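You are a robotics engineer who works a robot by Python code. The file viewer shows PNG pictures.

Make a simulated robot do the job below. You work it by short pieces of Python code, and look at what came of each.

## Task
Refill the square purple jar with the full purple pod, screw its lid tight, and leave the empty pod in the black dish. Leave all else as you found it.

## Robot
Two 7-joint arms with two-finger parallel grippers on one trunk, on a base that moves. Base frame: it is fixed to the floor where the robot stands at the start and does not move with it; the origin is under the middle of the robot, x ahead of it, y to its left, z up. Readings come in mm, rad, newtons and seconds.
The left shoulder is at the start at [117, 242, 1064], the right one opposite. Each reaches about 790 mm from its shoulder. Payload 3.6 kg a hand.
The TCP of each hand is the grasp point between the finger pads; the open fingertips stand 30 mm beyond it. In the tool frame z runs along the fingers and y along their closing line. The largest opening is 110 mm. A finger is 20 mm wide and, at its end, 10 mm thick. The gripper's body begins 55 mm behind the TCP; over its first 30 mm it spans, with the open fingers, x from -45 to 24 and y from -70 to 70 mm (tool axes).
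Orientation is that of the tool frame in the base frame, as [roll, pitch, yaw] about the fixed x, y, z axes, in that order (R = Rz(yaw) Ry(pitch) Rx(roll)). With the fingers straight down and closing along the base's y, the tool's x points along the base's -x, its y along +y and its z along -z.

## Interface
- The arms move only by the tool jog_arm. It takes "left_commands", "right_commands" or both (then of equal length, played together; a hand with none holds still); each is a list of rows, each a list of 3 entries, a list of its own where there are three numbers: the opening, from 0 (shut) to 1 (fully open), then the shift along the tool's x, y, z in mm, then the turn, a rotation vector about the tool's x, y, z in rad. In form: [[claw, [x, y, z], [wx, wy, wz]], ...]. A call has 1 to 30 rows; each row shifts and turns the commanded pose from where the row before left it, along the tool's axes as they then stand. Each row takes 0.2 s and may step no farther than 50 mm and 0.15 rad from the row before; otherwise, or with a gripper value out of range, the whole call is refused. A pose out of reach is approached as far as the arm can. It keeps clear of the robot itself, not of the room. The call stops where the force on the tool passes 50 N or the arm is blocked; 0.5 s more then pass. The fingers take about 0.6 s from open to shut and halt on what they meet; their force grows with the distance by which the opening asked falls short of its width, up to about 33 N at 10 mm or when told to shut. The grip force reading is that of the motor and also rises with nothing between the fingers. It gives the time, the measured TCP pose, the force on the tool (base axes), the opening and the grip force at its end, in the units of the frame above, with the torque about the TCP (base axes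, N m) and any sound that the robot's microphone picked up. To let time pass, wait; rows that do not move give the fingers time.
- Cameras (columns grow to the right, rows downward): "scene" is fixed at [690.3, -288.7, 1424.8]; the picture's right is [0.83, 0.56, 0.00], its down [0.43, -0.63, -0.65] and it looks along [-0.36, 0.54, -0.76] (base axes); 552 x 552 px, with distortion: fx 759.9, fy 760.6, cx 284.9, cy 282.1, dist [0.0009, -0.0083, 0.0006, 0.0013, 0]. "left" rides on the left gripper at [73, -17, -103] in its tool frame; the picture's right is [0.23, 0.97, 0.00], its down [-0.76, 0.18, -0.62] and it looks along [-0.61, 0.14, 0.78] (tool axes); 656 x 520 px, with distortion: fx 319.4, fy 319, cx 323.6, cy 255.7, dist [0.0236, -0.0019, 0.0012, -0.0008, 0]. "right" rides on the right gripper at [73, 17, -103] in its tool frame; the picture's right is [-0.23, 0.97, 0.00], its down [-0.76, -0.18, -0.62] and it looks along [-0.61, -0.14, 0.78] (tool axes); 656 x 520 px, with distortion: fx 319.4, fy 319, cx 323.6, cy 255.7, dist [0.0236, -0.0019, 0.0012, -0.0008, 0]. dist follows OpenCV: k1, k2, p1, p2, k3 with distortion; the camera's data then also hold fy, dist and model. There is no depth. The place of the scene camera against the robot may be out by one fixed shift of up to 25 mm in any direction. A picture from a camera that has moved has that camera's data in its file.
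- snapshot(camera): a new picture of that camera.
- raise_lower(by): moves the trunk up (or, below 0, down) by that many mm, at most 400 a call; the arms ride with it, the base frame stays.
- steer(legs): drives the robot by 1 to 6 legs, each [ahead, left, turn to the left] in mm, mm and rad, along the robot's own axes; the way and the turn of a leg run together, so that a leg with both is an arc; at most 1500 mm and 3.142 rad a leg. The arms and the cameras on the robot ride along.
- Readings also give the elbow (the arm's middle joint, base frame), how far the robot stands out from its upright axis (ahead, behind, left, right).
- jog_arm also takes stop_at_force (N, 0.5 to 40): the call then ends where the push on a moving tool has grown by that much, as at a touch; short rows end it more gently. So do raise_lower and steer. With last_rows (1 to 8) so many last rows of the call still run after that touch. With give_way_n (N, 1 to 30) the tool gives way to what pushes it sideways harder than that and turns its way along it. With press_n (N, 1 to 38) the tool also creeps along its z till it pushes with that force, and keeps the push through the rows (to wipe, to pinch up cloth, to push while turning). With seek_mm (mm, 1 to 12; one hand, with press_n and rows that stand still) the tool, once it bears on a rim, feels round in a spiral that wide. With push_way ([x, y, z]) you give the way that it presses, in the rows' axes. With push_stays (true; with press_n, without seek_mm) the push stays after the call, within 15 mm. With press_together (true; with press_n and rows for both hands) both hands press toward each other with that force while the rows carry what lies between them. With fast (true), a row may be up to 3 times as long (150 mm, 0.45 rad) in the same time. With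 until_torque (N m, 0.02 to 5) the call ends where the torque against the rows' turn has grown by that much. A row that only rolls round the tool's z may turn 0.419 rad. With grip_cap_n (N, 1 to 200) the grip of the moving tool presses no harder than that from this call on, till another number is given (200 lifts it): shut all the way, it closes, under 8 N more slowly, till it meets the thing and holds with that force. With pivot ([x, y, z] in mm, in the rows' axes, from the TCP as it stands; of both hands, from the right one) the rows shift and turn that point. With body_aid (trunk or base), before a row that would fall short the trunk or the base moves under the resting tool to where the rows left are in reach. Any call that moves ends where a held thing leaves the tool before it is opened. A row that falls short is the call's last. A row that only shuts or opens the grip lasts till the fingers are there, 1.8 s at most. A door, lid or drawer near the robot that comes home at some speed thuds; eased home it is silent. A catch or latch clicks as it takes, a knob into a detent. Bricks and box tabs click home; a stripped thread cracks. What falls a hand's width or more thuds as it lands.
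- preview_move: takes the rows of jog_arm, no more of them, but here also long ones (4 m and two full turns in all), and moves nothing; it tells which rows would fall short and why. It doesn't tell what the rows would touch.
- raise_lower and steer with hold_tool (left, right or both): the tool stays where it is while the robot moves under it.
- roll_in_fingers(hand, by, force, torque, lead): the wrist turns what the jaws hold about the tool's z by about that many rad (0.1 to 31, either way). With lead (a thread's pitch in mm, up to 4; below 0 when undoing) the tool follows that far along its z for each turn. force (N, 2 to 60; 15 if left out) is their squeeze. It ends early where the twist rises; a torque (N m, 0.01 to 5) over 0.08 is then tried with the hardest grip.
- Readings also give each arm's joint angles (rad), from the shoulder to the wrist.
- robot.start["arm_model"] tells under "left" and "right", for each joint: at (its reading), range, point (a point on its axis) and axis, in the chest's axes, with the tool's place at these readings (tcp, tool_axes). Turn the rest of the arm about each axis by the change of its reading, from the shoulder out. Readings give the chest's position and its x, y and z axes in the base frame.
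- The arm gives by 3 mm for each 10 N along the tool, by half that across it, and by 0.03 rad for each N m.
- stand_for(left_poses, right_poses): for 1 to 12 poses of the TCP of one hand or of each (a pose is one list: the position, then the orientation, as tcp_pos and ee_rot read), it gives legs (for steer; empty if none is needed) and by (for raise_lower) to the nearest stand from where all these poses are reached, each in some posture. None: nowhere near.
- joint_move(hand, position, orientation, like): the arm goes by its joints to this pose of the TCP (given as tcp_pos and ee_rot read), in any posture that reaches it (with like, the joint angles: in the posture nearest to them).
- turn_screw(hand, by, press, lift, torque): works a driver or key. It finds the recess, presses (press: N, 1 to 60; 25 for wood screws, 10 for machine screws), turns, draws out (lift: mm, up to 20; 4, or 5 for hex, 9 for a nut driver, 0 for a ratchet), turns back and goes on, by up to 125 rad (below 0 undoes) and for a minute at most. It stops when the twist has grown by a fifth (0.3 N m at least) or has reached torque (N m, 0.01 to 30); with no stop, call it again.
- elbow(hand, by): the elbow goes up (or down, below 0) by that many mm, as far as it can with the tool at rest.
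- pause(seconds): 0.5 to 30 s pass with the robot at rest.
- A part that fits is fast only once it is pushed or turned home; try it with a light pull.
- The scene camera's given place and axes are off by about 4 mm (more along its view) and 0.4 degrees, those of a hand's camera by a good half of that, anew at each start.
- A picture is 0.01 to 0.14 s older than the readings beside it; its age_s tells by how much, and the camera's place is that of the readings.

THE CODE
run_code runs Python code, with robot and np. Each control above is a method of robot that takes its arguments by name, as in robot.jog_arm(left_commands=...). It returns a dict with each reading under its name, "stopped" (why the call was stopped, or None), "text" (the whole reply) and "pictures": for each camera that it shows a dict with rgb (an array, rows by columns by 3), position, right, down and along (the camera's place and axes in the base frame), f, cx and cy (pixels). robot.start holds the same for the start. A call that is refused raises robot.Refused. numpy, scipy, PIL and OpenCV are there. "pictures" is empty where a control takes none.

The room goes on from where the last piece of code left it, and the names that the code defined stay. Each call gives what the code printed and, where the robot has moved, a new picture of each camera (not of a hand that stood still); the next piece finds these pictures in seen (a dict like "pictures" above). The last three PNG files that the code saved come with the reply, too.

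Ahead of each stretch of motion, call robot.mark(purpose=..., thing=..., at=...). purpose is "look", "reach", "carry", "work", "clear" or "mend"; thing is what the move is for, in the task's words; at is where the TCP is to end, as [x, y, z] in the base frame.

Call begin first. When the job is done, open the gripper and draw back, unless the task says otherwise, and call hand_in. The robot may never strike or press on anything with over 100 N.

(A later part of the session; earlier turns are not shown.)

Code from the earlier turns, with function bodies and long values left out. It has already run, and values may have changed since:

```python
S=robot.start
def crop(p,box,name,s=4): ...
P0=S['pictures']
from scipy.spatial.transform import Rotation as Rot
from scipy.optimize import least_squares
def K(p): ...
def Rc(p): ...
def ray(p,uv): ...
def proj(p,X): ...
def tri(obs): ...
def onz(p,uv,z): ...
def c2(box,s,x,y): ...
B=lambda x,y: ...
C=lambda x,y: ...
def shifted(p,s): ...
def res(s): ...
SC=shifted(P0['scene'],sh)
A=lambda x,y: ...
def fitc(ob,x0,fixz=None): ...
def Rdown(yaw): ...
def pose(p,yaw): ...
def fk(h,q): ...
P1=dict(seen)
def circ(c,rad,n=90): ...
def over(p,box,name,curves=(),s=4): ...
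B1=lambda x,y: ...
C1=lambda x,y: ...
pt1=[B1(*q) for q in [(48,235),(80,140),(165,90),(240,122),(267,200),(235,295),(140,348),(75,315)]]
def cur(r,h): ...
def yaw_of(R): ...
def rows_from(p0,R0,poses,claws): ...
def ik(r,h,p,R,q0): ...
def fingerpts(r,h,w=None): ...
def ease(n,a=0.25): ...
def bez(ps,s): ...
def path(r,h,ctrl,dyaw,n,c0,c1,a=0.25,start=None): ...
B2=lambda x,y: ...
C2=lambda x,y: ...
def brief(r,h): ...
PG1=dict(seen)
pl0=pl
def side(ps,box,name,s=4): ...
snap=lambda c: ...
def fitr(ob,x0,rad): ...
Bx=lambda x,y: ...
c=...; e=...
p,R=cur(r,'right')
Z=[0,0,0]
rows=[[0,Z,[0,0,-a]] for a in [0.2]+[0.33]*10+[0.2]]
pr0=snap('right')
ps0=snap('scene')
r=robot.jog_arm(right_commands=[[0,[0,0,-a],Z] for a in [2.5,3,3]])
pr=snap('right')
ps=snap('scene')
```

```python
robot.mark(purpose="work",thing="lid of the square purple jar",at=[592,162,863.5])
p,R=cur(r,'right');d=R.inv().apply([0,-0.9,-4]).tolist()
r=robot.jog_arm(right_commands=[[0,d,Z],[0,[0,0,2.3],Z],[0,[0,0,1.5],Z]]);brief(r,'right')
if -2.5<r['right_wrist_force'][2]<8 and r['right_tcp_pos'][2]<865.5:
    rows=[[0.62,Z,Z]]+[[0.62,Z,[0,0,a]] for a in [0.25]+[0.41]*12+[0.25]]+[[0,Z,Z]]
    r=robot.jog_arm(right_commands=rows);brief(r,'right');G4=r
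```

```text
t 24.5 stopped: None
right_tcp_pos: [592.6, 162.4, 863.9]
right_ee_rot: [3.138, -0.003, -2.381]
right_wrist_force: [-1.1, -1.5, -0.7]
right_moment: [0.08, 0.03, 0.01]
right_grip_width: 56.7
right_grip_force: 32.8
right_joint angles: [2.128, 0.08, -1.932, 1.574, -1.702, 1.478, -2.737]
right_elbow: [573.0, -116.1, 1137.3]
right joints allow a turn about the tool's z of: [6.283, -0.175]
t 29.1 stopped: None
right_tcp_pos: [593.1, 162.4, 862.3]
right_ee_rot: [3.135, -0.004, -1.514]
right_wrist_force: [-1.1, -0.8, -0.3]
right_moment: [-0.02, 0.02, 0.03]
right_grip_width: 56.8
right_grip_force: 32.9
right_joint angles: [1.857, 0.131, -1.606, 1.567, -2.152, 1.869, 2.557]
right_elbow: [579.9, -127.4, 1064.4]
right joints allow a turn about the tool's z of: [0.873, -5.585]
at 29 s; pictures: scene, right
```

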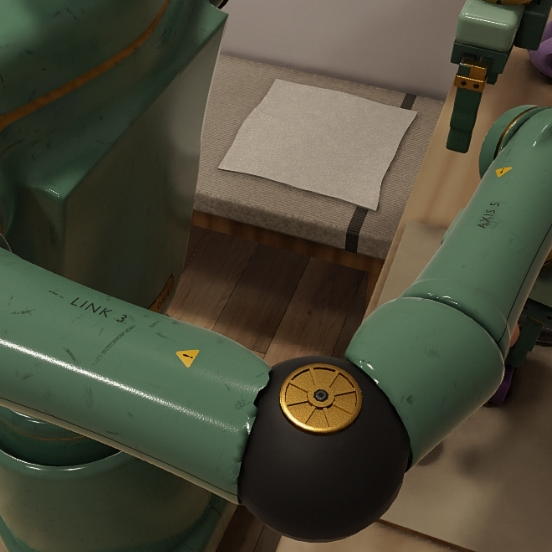

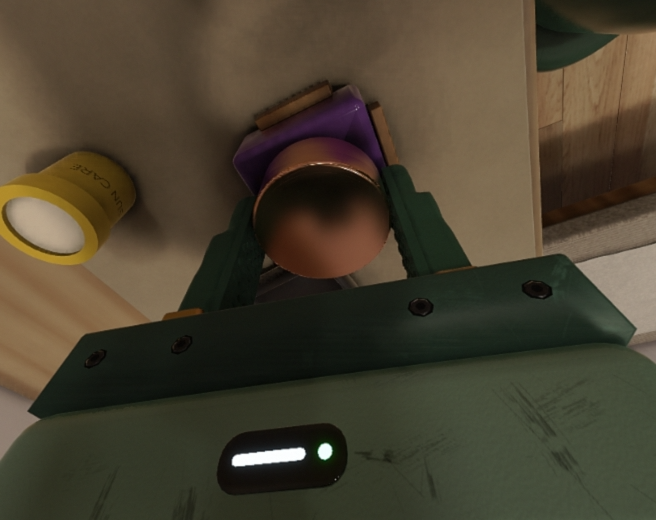

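```python
robot.mark(purpose="work",thing="lid of the square purple jar",at=[592.5,162.4,875])
rows=[[0,Z,[0,0,-a]] for a in [0.2]+[0.335]*15+[0.2]]
r=robot.jog_arm(right_commands=rows,press_n=2,push_way=[0,0,-1]);brief(r,'right');G5=r
pr=snap('right');ps=snap('scene');pl=snap('left')
side([pr0,pr],(235,70,425,290),'a.png',4);side([ps0,ps],(410,310,540,430),'b.png',5);side([pl0,pl],(0,80,170,230),'c.png')
```

```text
t 33.0 stopped: None
right_tcp_pos: [592.2, 162.0, 868.3]
right_ee_rot: [-3.138, -0.001, -2.373]
right_wrist_force: [-0.1, 0.3, 0.4]
right_moment: [0.0, -0.06, 0.01]
right_grip_width: 56.8
right_grip_force: 32.6
right_joint angles: [2.149, 0.075, -1.939, 1.576, -1.686, 1.475, -2.742]
right_elbow: [566.4, -112.9, 1141.7]
right joints allow a turn about the tool's z of: [6.283, -0.175]
at 33 s; pictures: scene, right, a.png, b.png, c.png
```

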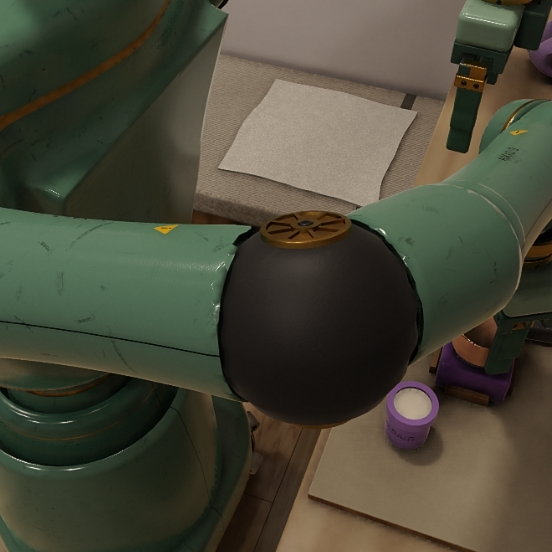

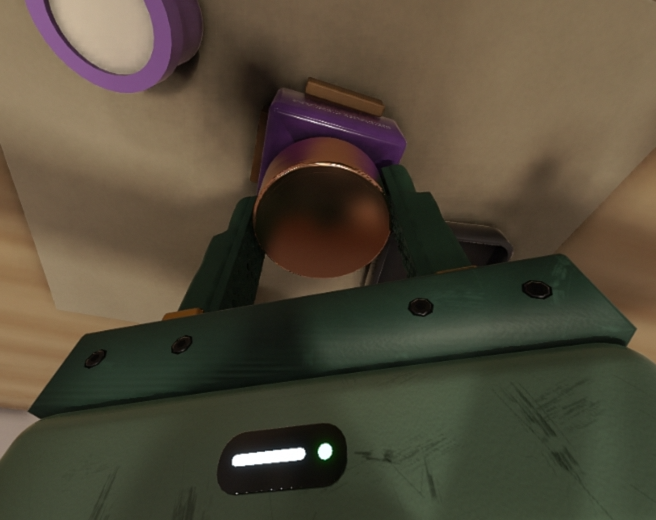

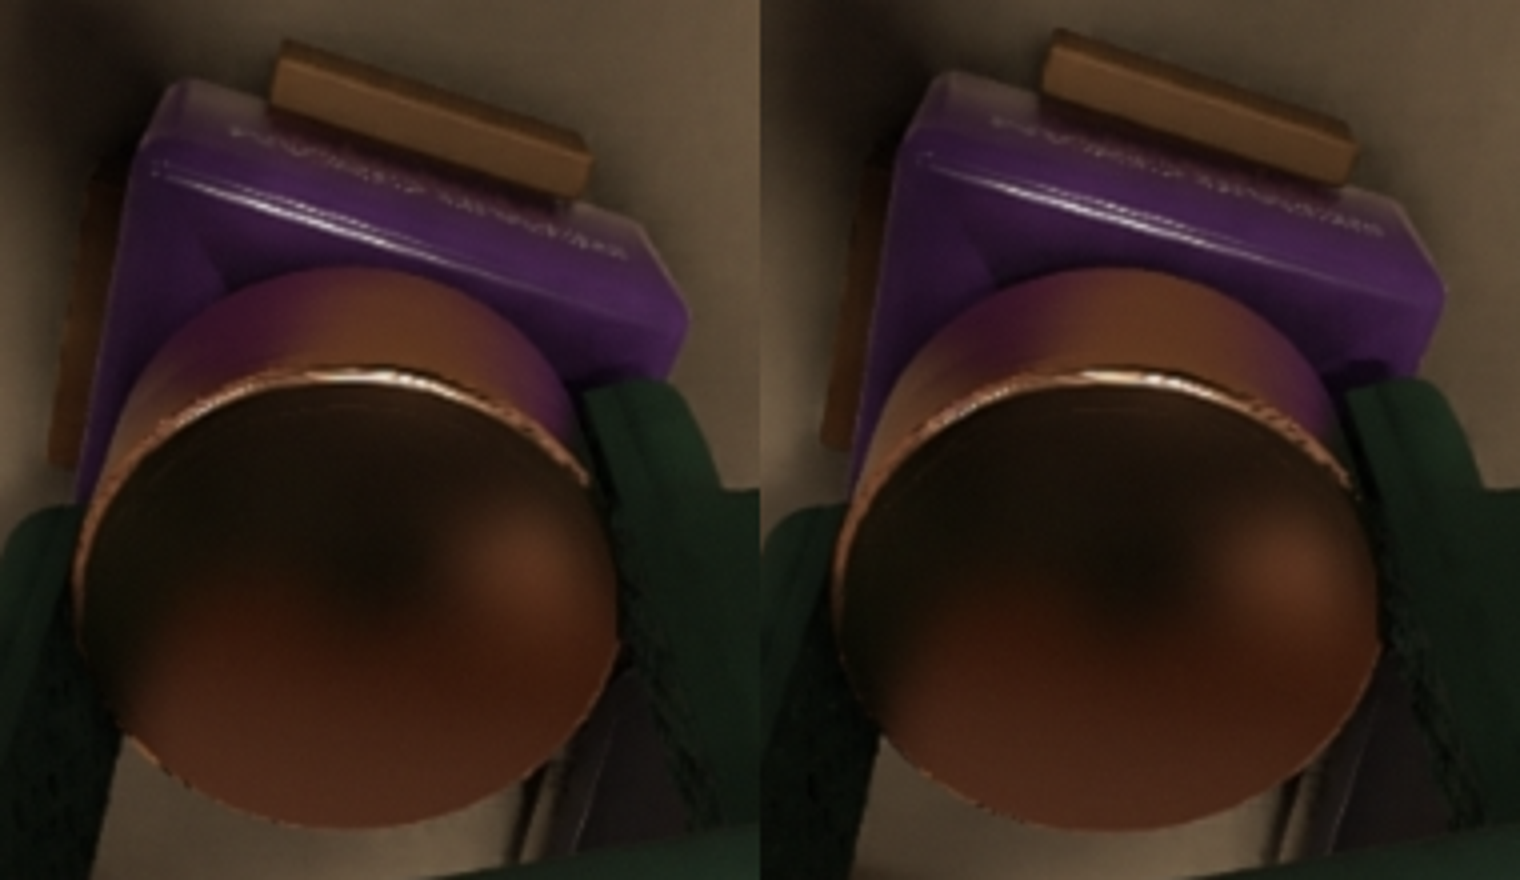

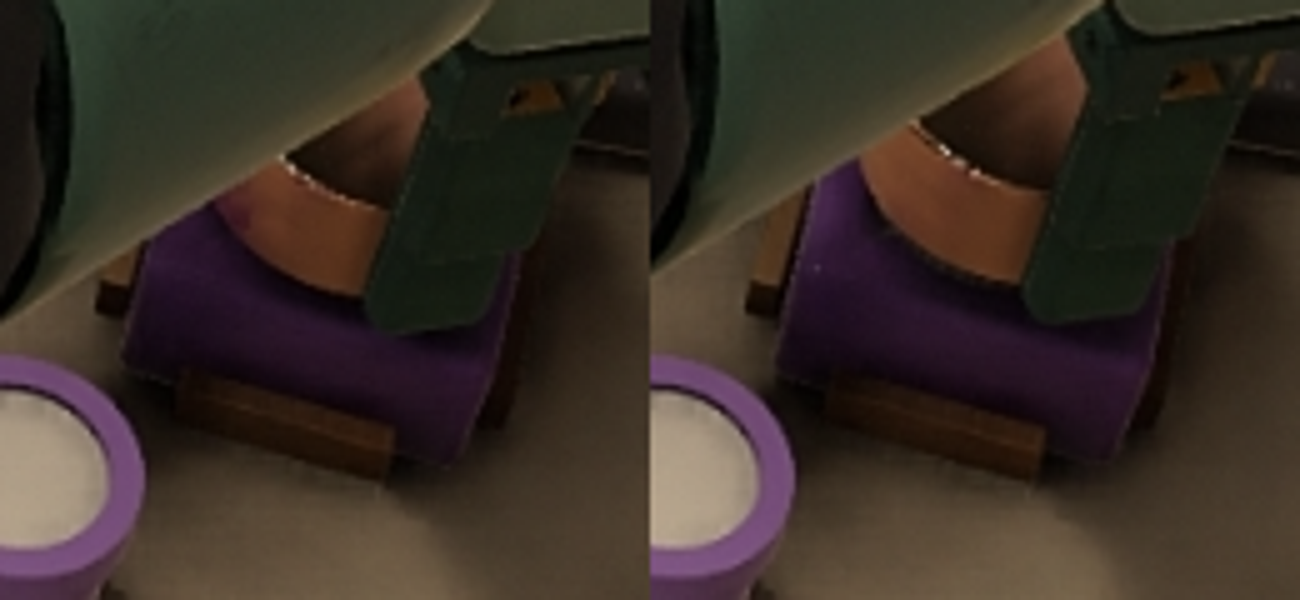

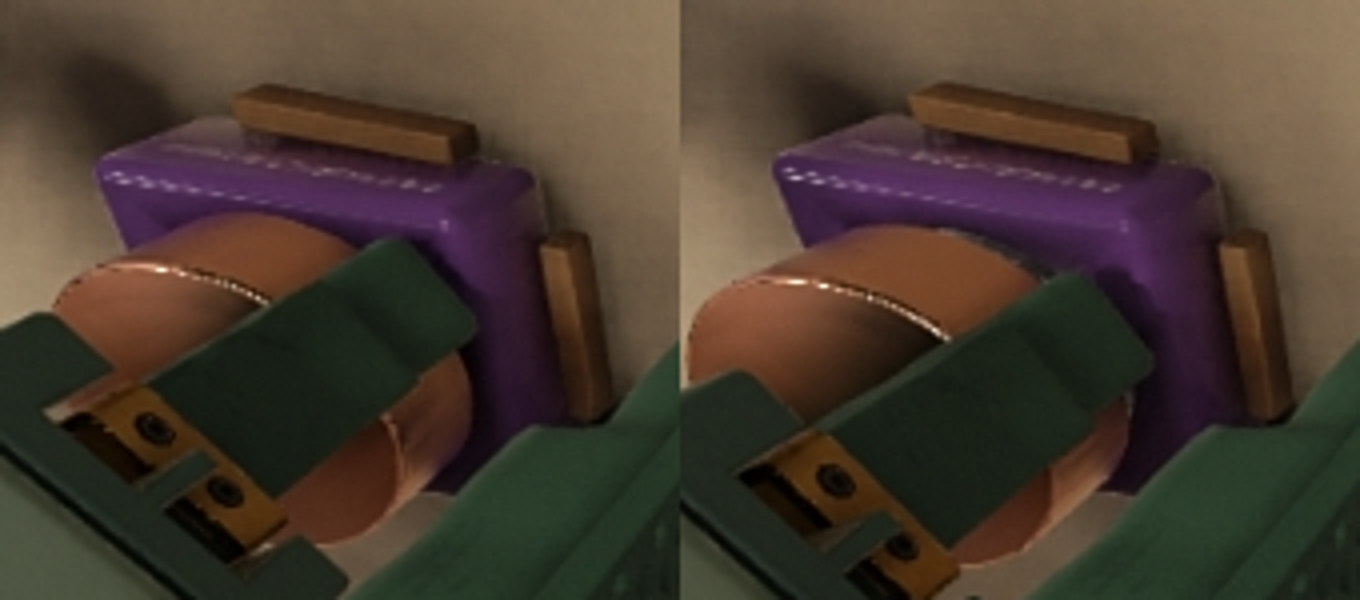

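```python
robot.mark(purpose="carry",thing="lid of the square purple jar",at=[505,-115,940])
r=robot.jog_arm(right_commands=[[0,[0,0,-a],Z] for a in [3,4,5,5,5,5,5]],stop_at_force=3);brief(r,'right')
if r['stopped'] is None and r['right_wrist_force'][2]>-2.5:
    n=12
    rr=path(r,'right',[(592,150,945),(560,0,945),(505,-115,940)],-0.25,n,0,0)
    print(robot.preview_move(right_commands=rr)['text'])
    ll=path(r,'left',[(490,320,975),(590,175,965),(592,162,905)],0,n,1,0.62)
    print(robot.preview_move(right_commands=rr,left_commands=ll)['text'])
pl=snap('left');over(pl,(0,40,280,280),'a.png',[],3)
```

```text
t 34.9 stopped: None
right_tcp_pos: [592.2, 162.3, 900.4]
right_ee_rot: [-3.137, -0.001, -2.375]
right_wrist_force: [0.0, -0.2, 0.1]
right_moment: [0.0, 0.01, 0.01]
right_grip_width: 56.8
right_grip_force: 32.6
right_joint angles: [2.206, 0.082, -1.908, 1.569, -1.649, 1.532, -2.784]
right_elbow: [565.0, -116.8, 1161.7]
right joints allow a turn about the tool's z of: [6.283, -0.175]
max step 43.2 0.028
every row is in reach
max step 31.9 0.0
every row is in reach
at 35 s; pictures: scene, right, a.png
```

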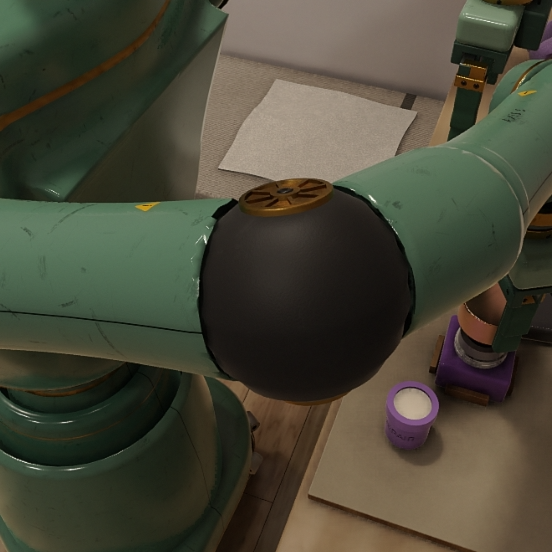

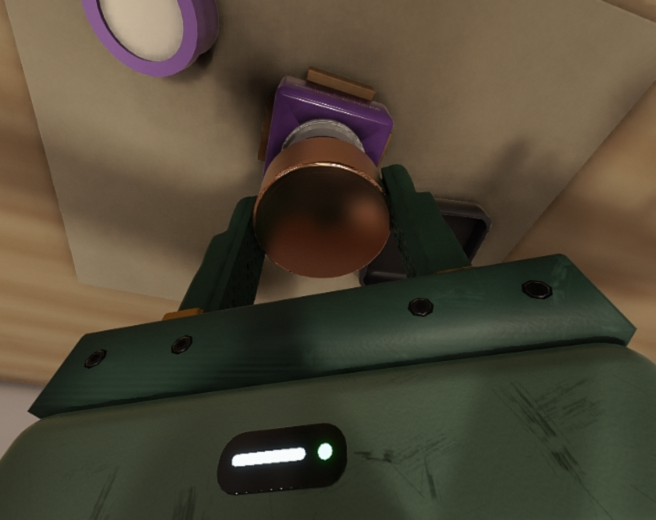

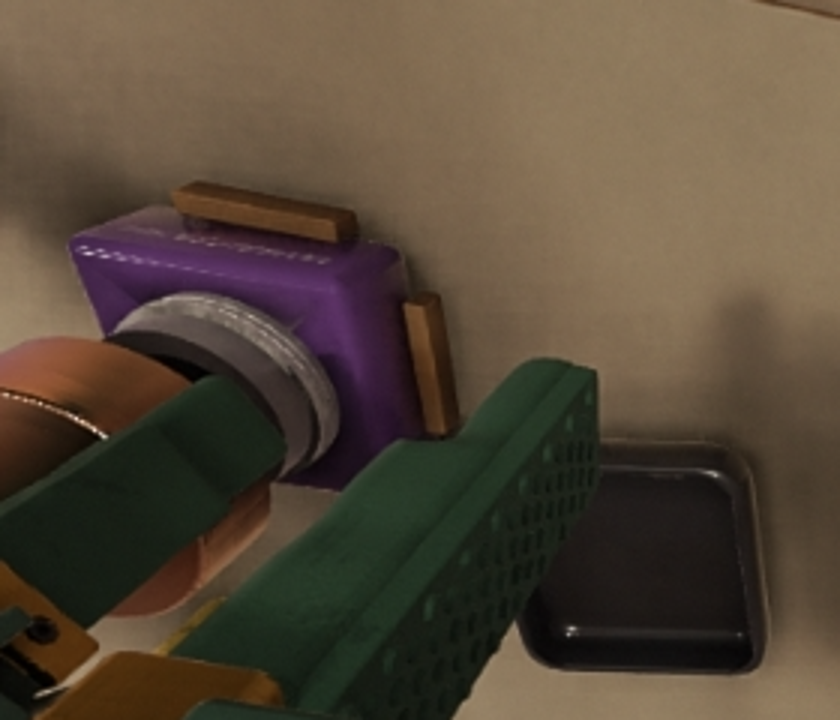

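```python
LIFT=r;PL=dict(seen)
robot.mark(purpose="reach",thing="empty pod",at=[592,162,866])
rr=path(r,'right',[(592,150,945),(560,0,945),(505,-115,940)],-0.25,12,0,0)+[[0,Z,Z]]*2
ll=[[1,Z,Z]]*2+path(r,'left',[(500,305,975),(590,175,965),(592,162,900)],0,12,1,0.62)
r=robot.jog_arm(right_commands=rr,left_commands=ll);print(r['text'])
pl=snap('left');ps=snap('scene')
over(pl,(235,60,425,260),'a.png',[],6);over(ps,(370,280,552,470),'b.png',[],6)
```

```text
max step 43.2 0.028
max step 30.5 0.0
time: 38.5
left_tcp_pos: [591.6, 161.2, 901.9]
left_ee_rot: [3.141, 0.002, -2.939]
left_wrist_force: [0.4, -0.2, -1.0]
left_moment: [-0.02, 0.0, -0.02]
left_grip_width: 68.5
left_grip_force: 0.1
left_joint angles: [1.915, 0.304, -1.553, 1.724, 2.271, -1.951, 2.061]
left_elbow: [463.4, 420.4, 1081.2]
right_tcp_pos: [506.9, -116.9, 939.3]
right_ee_rot: [3.139, -0.008, -2.624]
right_wrist_force: [0.3, -0.7, -0.2]
right_moment: [-0.02, -0.05, -0.03]
right_grip_width: 56.8
right_grip_force: 33.2
right_joint angles: [2.545, 1.044, -2.033, 2.48, -1.749, 1.693, -2.644]
right_elbow: [465.1, -399.9, 1165.7]
left joints allow a turn about the tool's z of: [5.585, -1.745]
right joints allow a turn about the tool's z of: [5.76, -0.349]
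trunk travel left (down, up): [-180.0, 583.0]
robot x, y, heading: [110.1, 37.2, 0.202]
stands out: [554.0, 297.0, 361.0, 568.0]
chest position: [208.8, 55.1, 1066.5]
chest axes: [[0.9416, 0.1923, -0.2763], [-0.2, 0.9798, 0.0001], [0.2708, 0.0552, 0.9611]]
at 39 s; pictures: scene, right, left, a.png, b.png
```

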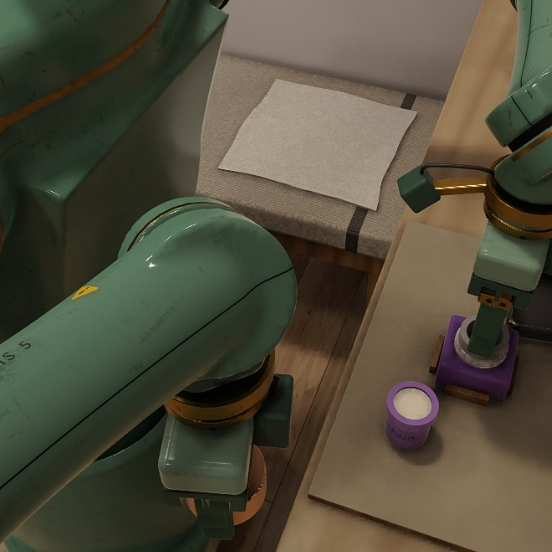

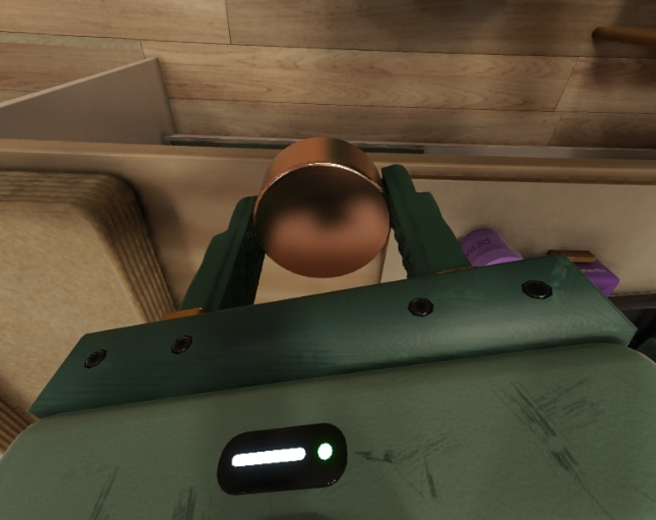

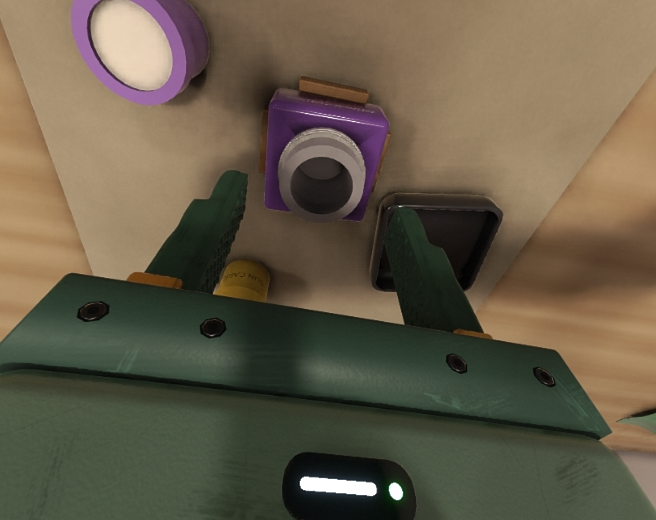

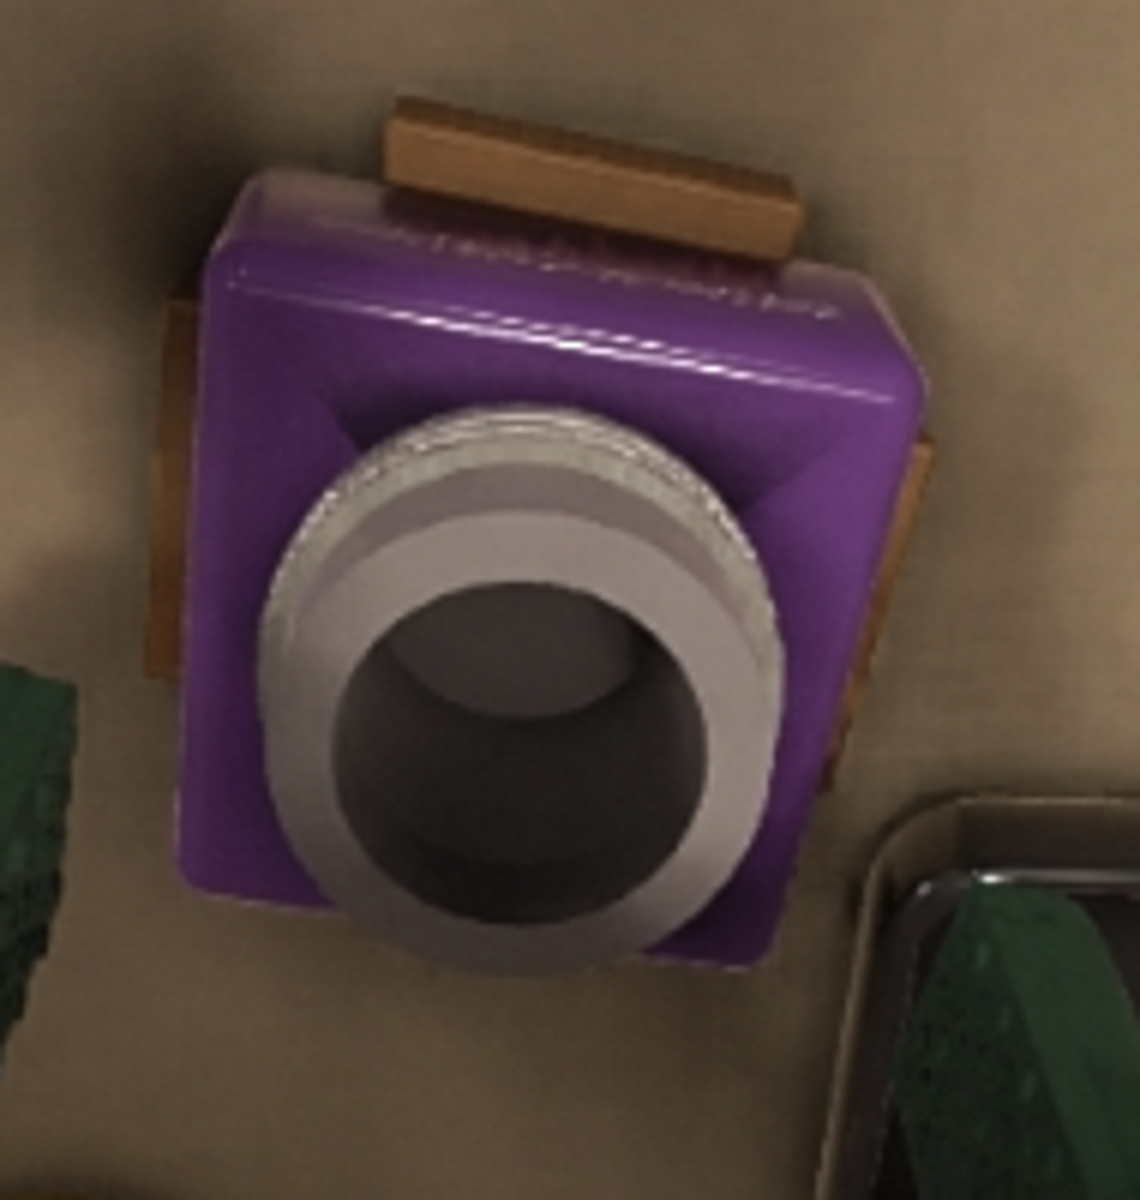

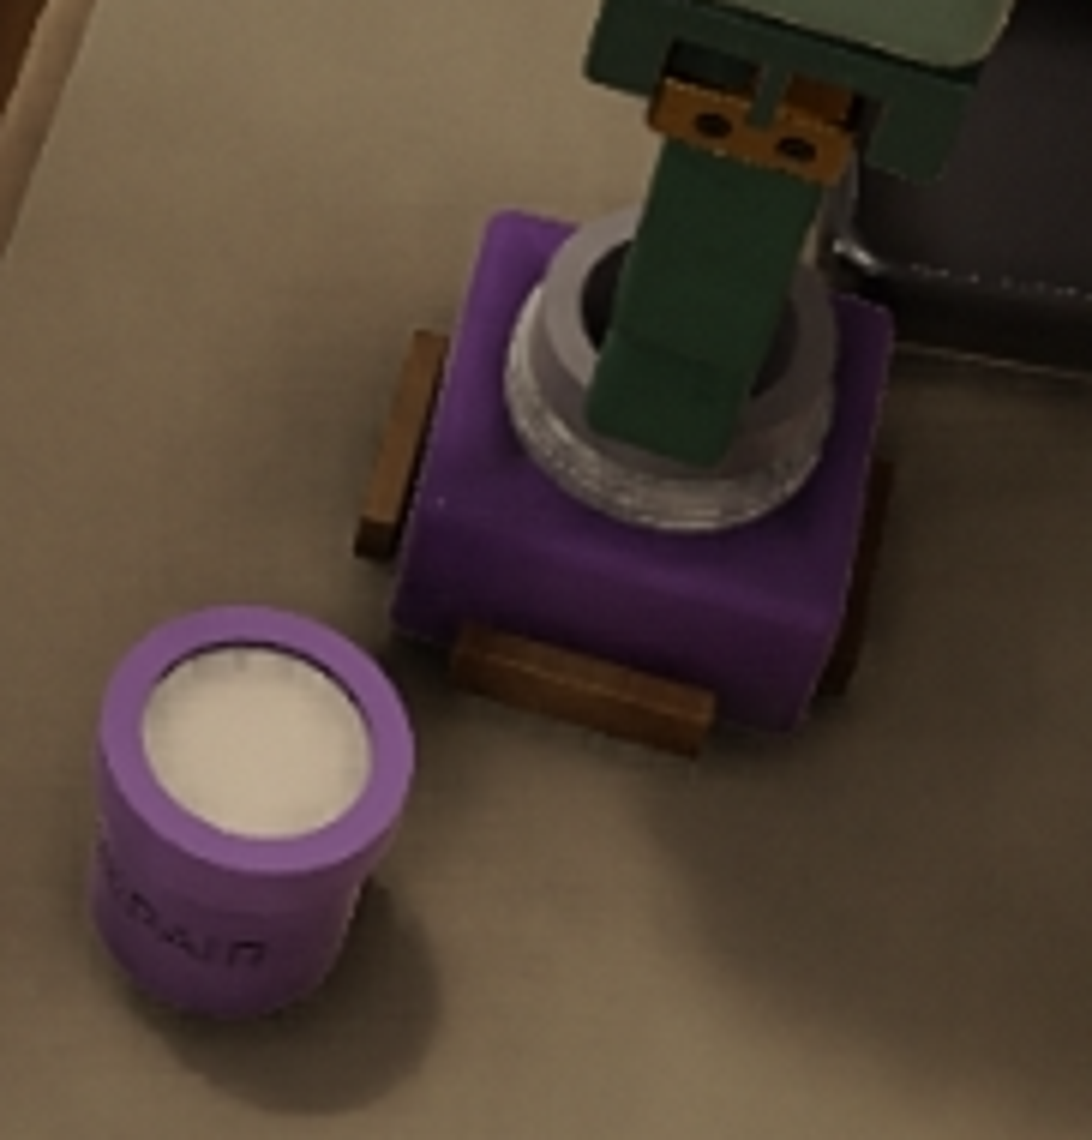

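```python
P3={'left':pl,'scene':ps};R3=r
L3=lambda x,y:(P3['left'],c2((235,60),6,x,y))
S3=lambda x,y:(SC,c2((370,280),6,x,y))
etL=[L3(*q) for q in [(265,730),(305,620),(400,537),(520,509),(650,540),(740,620),(776,730),(730,870),(640,952),(515,979),(390,945),(300,860)]]
etS=[S3(*q) for q in [(542,310),(570,245),(625,210),(560,370),(838,345),(815,268)]]
print('empty top',fitc(etL+etS,[592,162,848,23]),fitr(etL,[592,162,848],22.8))
ebL=[L3(*q) for q in [(300,610),(345,535),(430,478),(520,461),(620,480),(700,540),(745,620)]]
ebS=[S3(*q) for q in [(535,365),(555,420),(610,465),(680,478),(750,460),(800,420)]]
print('collar bottom',fitc(ebL+ebS,[592,162,836,23]),fitr(ebL+ebS,[592,162,836],22.8))
print('inner',fitr([L3(*q) for q in [(332,750),(385,630),(520,582),(650,630),(708,755),(650,880),(520,925),(390,878)]],[592,162,848],16.8))
over(pl,(55,0,225,125),'a.png',[circ([571,62,835],22.8)],6)
over(pl,(170,150,470,330),'b.png',[fingerpts(r,'left')],4)
over(PL['right'],(65,0,235,125),'c.png',[circ([571,62,835],22.8)],6)
```

```text
empty top (array([593.4, 160.2, 847.9,  22.5]), np.float64(0.82)) (array([594.5, 160.8, 845.6]), np.float64(0.48))
collar bottom (array([592. , 159.6, 835.8,  21. ]), np.float64(0.94)) (array([592.6, 159.8, 839.1]), np.float64(1.75))
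inner (array([594.4, 160.6, 846. ]), np.float64(0.15))
at 39 s; pictures: a.png, b.png, c.png
```

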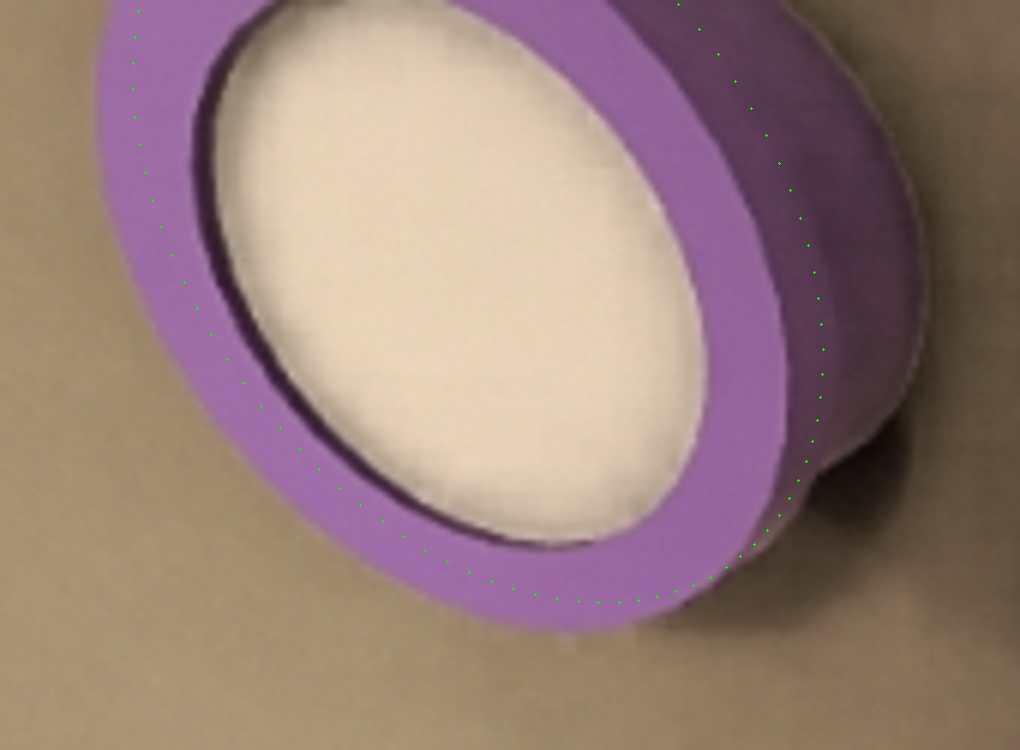

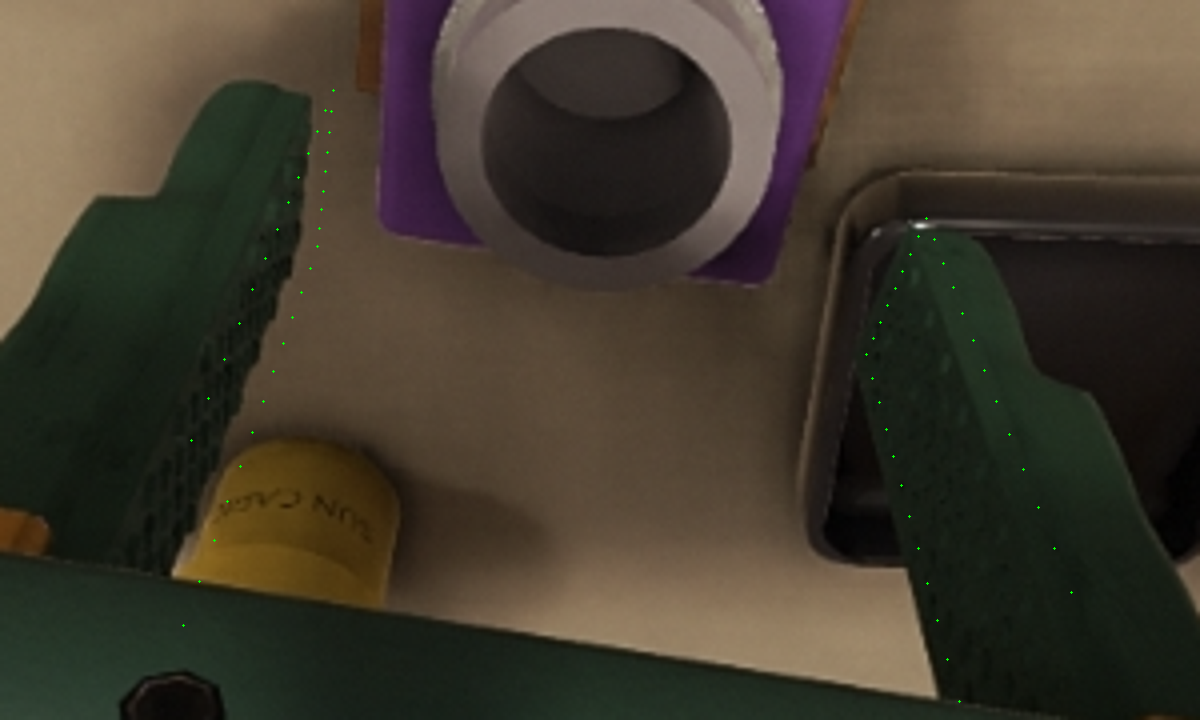

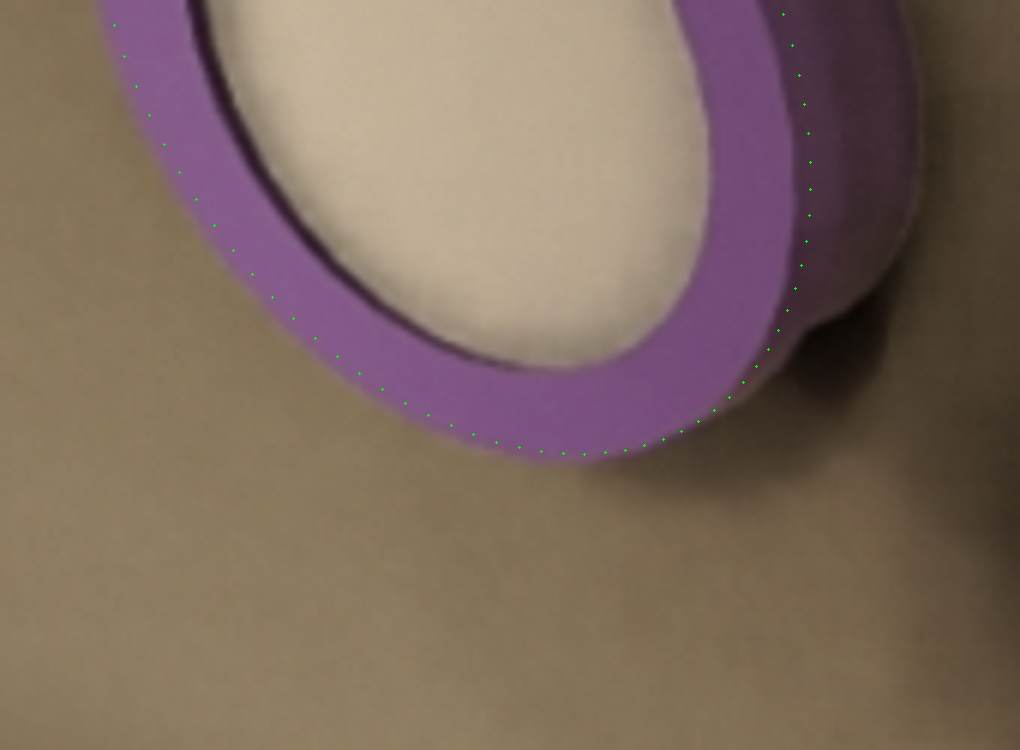

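```python
over(P0['left'],(150,140,240,240),'a.png',[fingerpts(S,'left')],8)
over(P0['left'],(400,195,490,295),'b.png',[fingerpts(S,'left')],8)
```

```text
at 39 s; pictures: a.png, b.png
```

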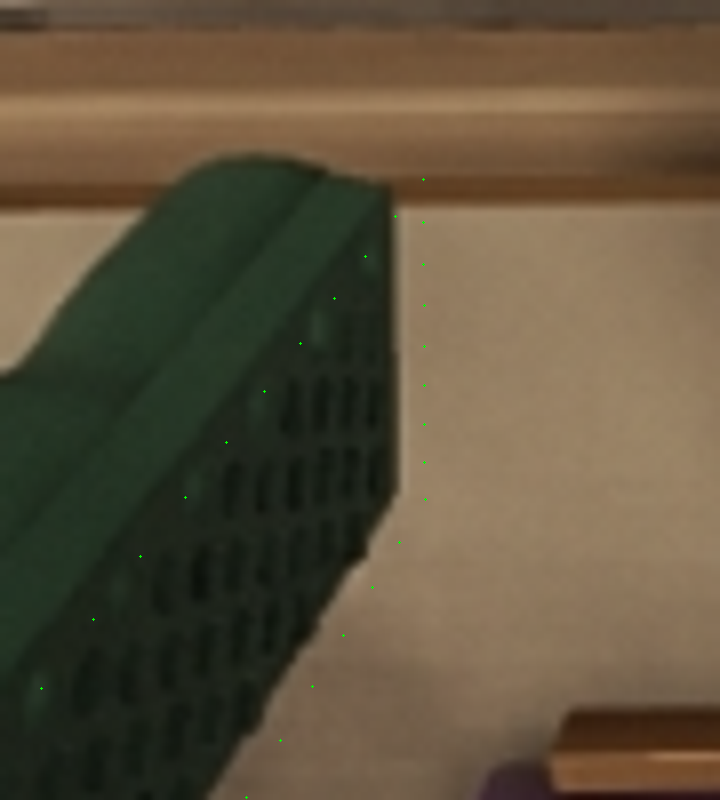

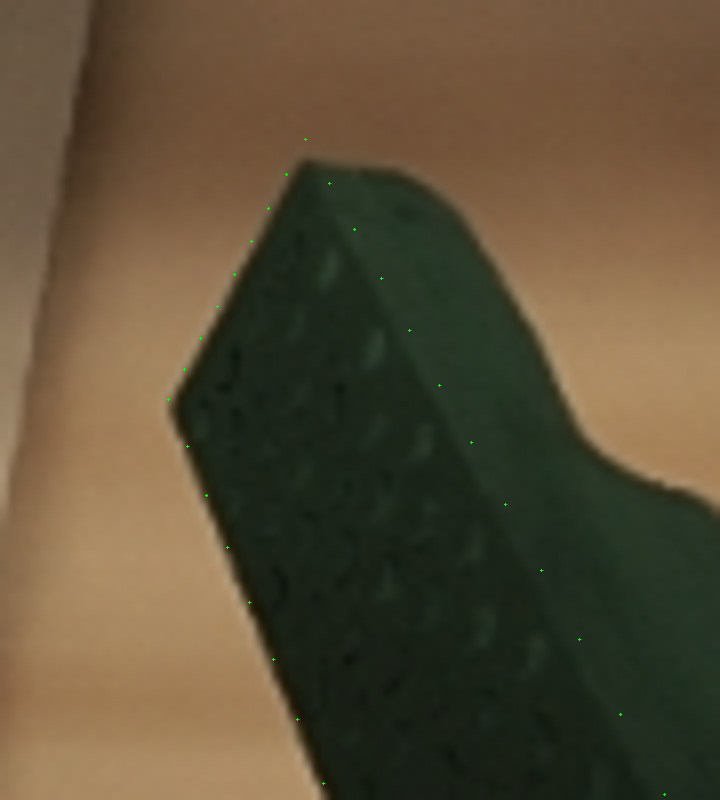

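```python
def corr(p,x):  # x: shift(3) and rotation(3) in the camera's own axes
    q=dict(p);Rm=Rc(p);q['position']=np.array(p['position'])+Rm.T@x[:3]
    Rn=Rot.from_rotvec(x[3:6]).as_matrix().T@Rm
    q['right'],q['down'],q['along']=Rn;return q
def fp(r,h,sx,sy,hw,dy):
    p,R=cur(r,h);return p+R.apply([sx*hw,sy*(r[h+'_grip_width']/2+dy),30])
fL=[(1,-1,c2((150,140),8,393,187)),(-1,-1,c2((150,140),8,399,492)),(1,1,c2((400,195),8,302,158)),(-1,1,c2((400,195),8,169,408))]
fR=[(1,-1,c2((130,180),7,527,188)),(-1,-1,c2((130,180),7,648,410)),(1,1,c2((410,130),7,228,173)),(-1,1,c2((410,130),7,227,440))]
fpL=[c2((55,0),6,*q) for q in [(105,15),(96,120),(140,290),(250,460),(400,585),(560,633),(700,595),(780,470),(783,330),(730,170),(630,25)]]
fpR=[c2((65,0),6,*q) for q in [(102,20),(160,160),(280,320),(420,425),(560,464),(700,420),(775,310),(794,170),(765,20)]]
fpS=[c2((370,280),6,*q) for q in [(98,730),(140,645),(245,603),(360,645),(416,750),(370,840),(270,875),(150,830)]]
def cres(p,uvs,c,rad):
    out=[]
    for uv in uvs:
        o,d=ray(p,uv);t=(c[2]-o[2])/d[2];X=o+d*t;out.append((np.hypot(X[0]-c[0],X[1]-c[1])-rad)/(t/p['f'])*0.5)
    return out
def bres(x):
    xl,xr,xs=x[0:6],x[6:12],x[12:18];hw,dy=x[18:20];F=x[20:23];E=x[23:26];rad=x[26]
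    o=[]
    for sx,sy,uv in fL:o+=list((proj(corr(P0['left'],xl),fp(S,'left',sx,sy,hw,dy))[0]-uv))
    for sx,sy,uv in fR:o+=list((proj(corr(P0['right'],xr),fp(S,'right',sx,sy,hw,dy))[0]-uv))
    o+=cres(corr(P3['left'],xl),fpL,F,rad)+cres(corr(PL['right'],xr),fpR,F,rad)+cres(corr(SC,xs),fpS,F,rad)+cres(corr(P1['right'],xr),[u for _,u in pt1],F,rad)
    o+=cres(corr(P3['left'],xl),[u for _,u in etL],E,rad)+cres(corr(SC,xs),[u for _,u in etS],E,rad)
    for v,s in((xl,1),(xr,1),(xs,2.5)):o+=list(v[:3]/(1.5*s))+list(v[3:]/(0.003*s))
    return np.array(o)
x0=np.r_[np.zeros(18),9.6,0.3,571,62,835,593,161,847,22.8]
f=least_squares(bres,x0,x_scale=np.r_[[1,1,1,.003,.003,.003]*3,np.ones(9)],diff_step=None);x=f.x
np.set_printoptions(suppress=True,precision=3)
print(x[:6],x[6:12],x[12:18],x[18:],np.abs(f.fun).max(),sep='\n')
XL,XR,XS=x[:6],x[6:12],x[12:18]
SCc=corr(SC,XS);L3c=corr(P3['left'],XL)
ob=[(L3c,u) for _,u in ebL]
for z in (834,835,836,837,838): print(z,np.round(np.array(cres(L3c,[u for _,u in ebL],[x[23],x[24],z],x[26])),2))
```

```text
[ 0.714 -0.36   0.522  0.001  0.    -0.001]
[-1.188  1.291 -0.603 -0.001 -0.001  0.002]
[ 0.056  1.212 -1.151 -0.002  0.001 -0.001]
[  9.518   0.561 572.844  61.238 837.019 594.698 161.522 843.498  22.776]
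0.8608633839351976
834 [-0.26  0.32  0.68  0.82  0.87  0.38 -0.16]
835 [-0.19  0.51  0.96  1.12  1.14  0.57 -0.1 ]
836 [-0.11  0.7   1.24  1.43  1.42  0.77 -0.03]
837 [-0.03  0.9   1.53  1.74  1.7   0.97  0.04]
838 [0.07 1.11 1.82 2.05 1.99 1.17 0.13]
at 39 s; pictures: none, as the robot has not moved
```

```python
robot.mark(purpose="reach",thing="empty pod",at=[593.3,161.3,866.5])
rows=path(r,'left',[(593.3,161.3,885),(593.3,161.3,866.5)],0,5,0.62,0.54)+[[0,Z,Z]]
r=robot.jog_arm(left_commands=rows,grip_cap_n=15);brief(r,'left');E0=r
pl=snap('left');ps=snap('scene');PE0={'left':pl,'scene':ps}
over(pl,(215,70,445,300),'a.png',[],4);over(ps,(410,280,552,430),'b.png',[],6)
```

```text
max step 9.5 0.001
t 45.0 stopped: None
left_tcp_pos: [593.4, 163.1, 866.2]
left_ee_rot: [3.134, 0.0, -2.938]
left_wrist_force: [-0.1, 4.9, 0.9]
left_moment: [0.12, -0.03, -0.02]
left_grip_width: 44.8
left_grip_force: 12.5
left_joint angles: [1.843, 0.302, -1.576, 1.719, 2.178, -1.913, 2.035]
left_elbow: [466.6, 422.3, 1057.7]
left joints allow a turn about the tool's z of: [5.585, -1.745]
at 45 s; pictures: scene, left, a.png, b.png
```

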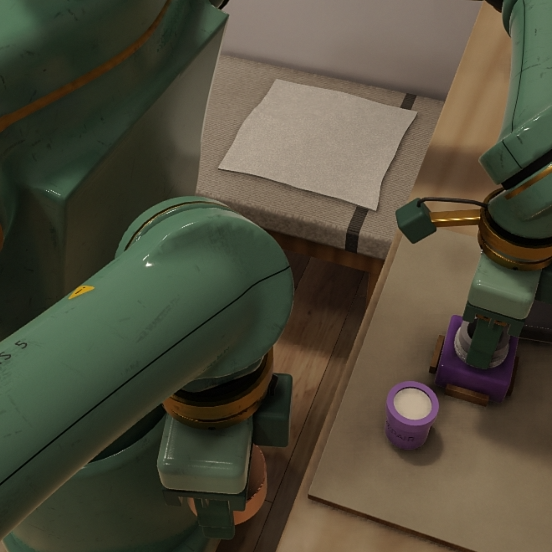

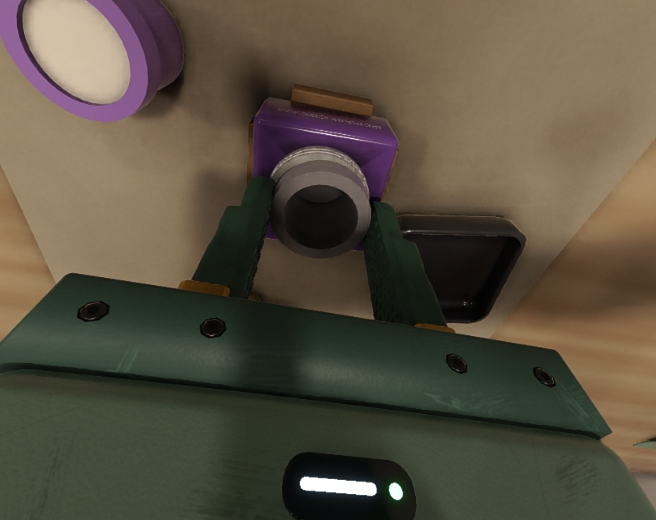

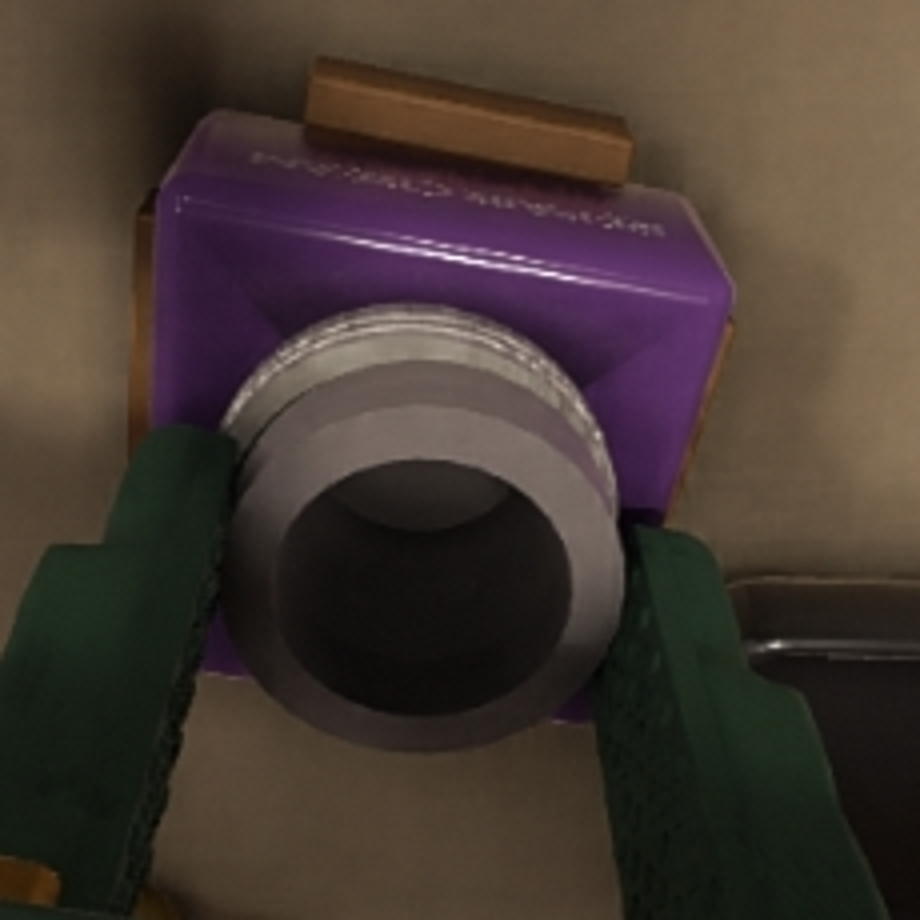

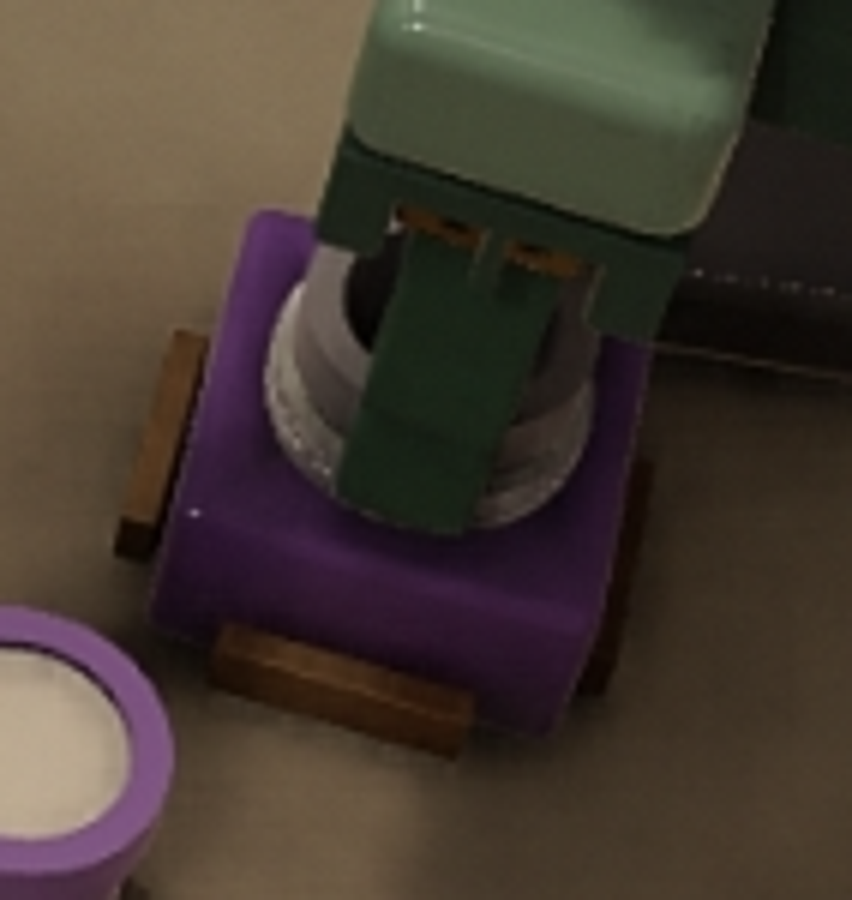

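```python
robot.mark(purpose="carry",thing="empty pod",at=[622,267,860])
rows=[[0,[0,1.0,-0.5],Z]]+[[0,[0,0,-a],Z] for a in [3,4,5,5,5,5,5,5,5,5]]
r=robot.jog_arm(left_commands=rows,stop_at_force=3.8);brief(r,'left');E1=r
pl=snap('left');ps=snap('scene');PE1={'left':pl,'scene':ps}
over(pl,(215,60,445,290),'a.png',[],4);over(ps,(410,270,552,420),'b.png',[],6)
```

```text
t 48.0 stopped: None
left_tcp_pos: [592.0, 163.0, 914.0]
left_ee_rot: [-3.138, 0.002, -2.939]
left_wrist_force: [0.4, -0.7, 0.2]
left_moment: [0.03, -0.02, 0.02]
left_grip_width: 44.0
left_grip_force: 15.5
left_joint angles: [1.934, 0.307, -1.541, 1.717, 2.302, -1.967, 2.059]
left_elbow: [462.0, 422.6, 1089.7]
left joints allow a turn about the tool's z of: [5.585, -1.745]
at 48 s; pictures: scene, left, a.png, b.png
```

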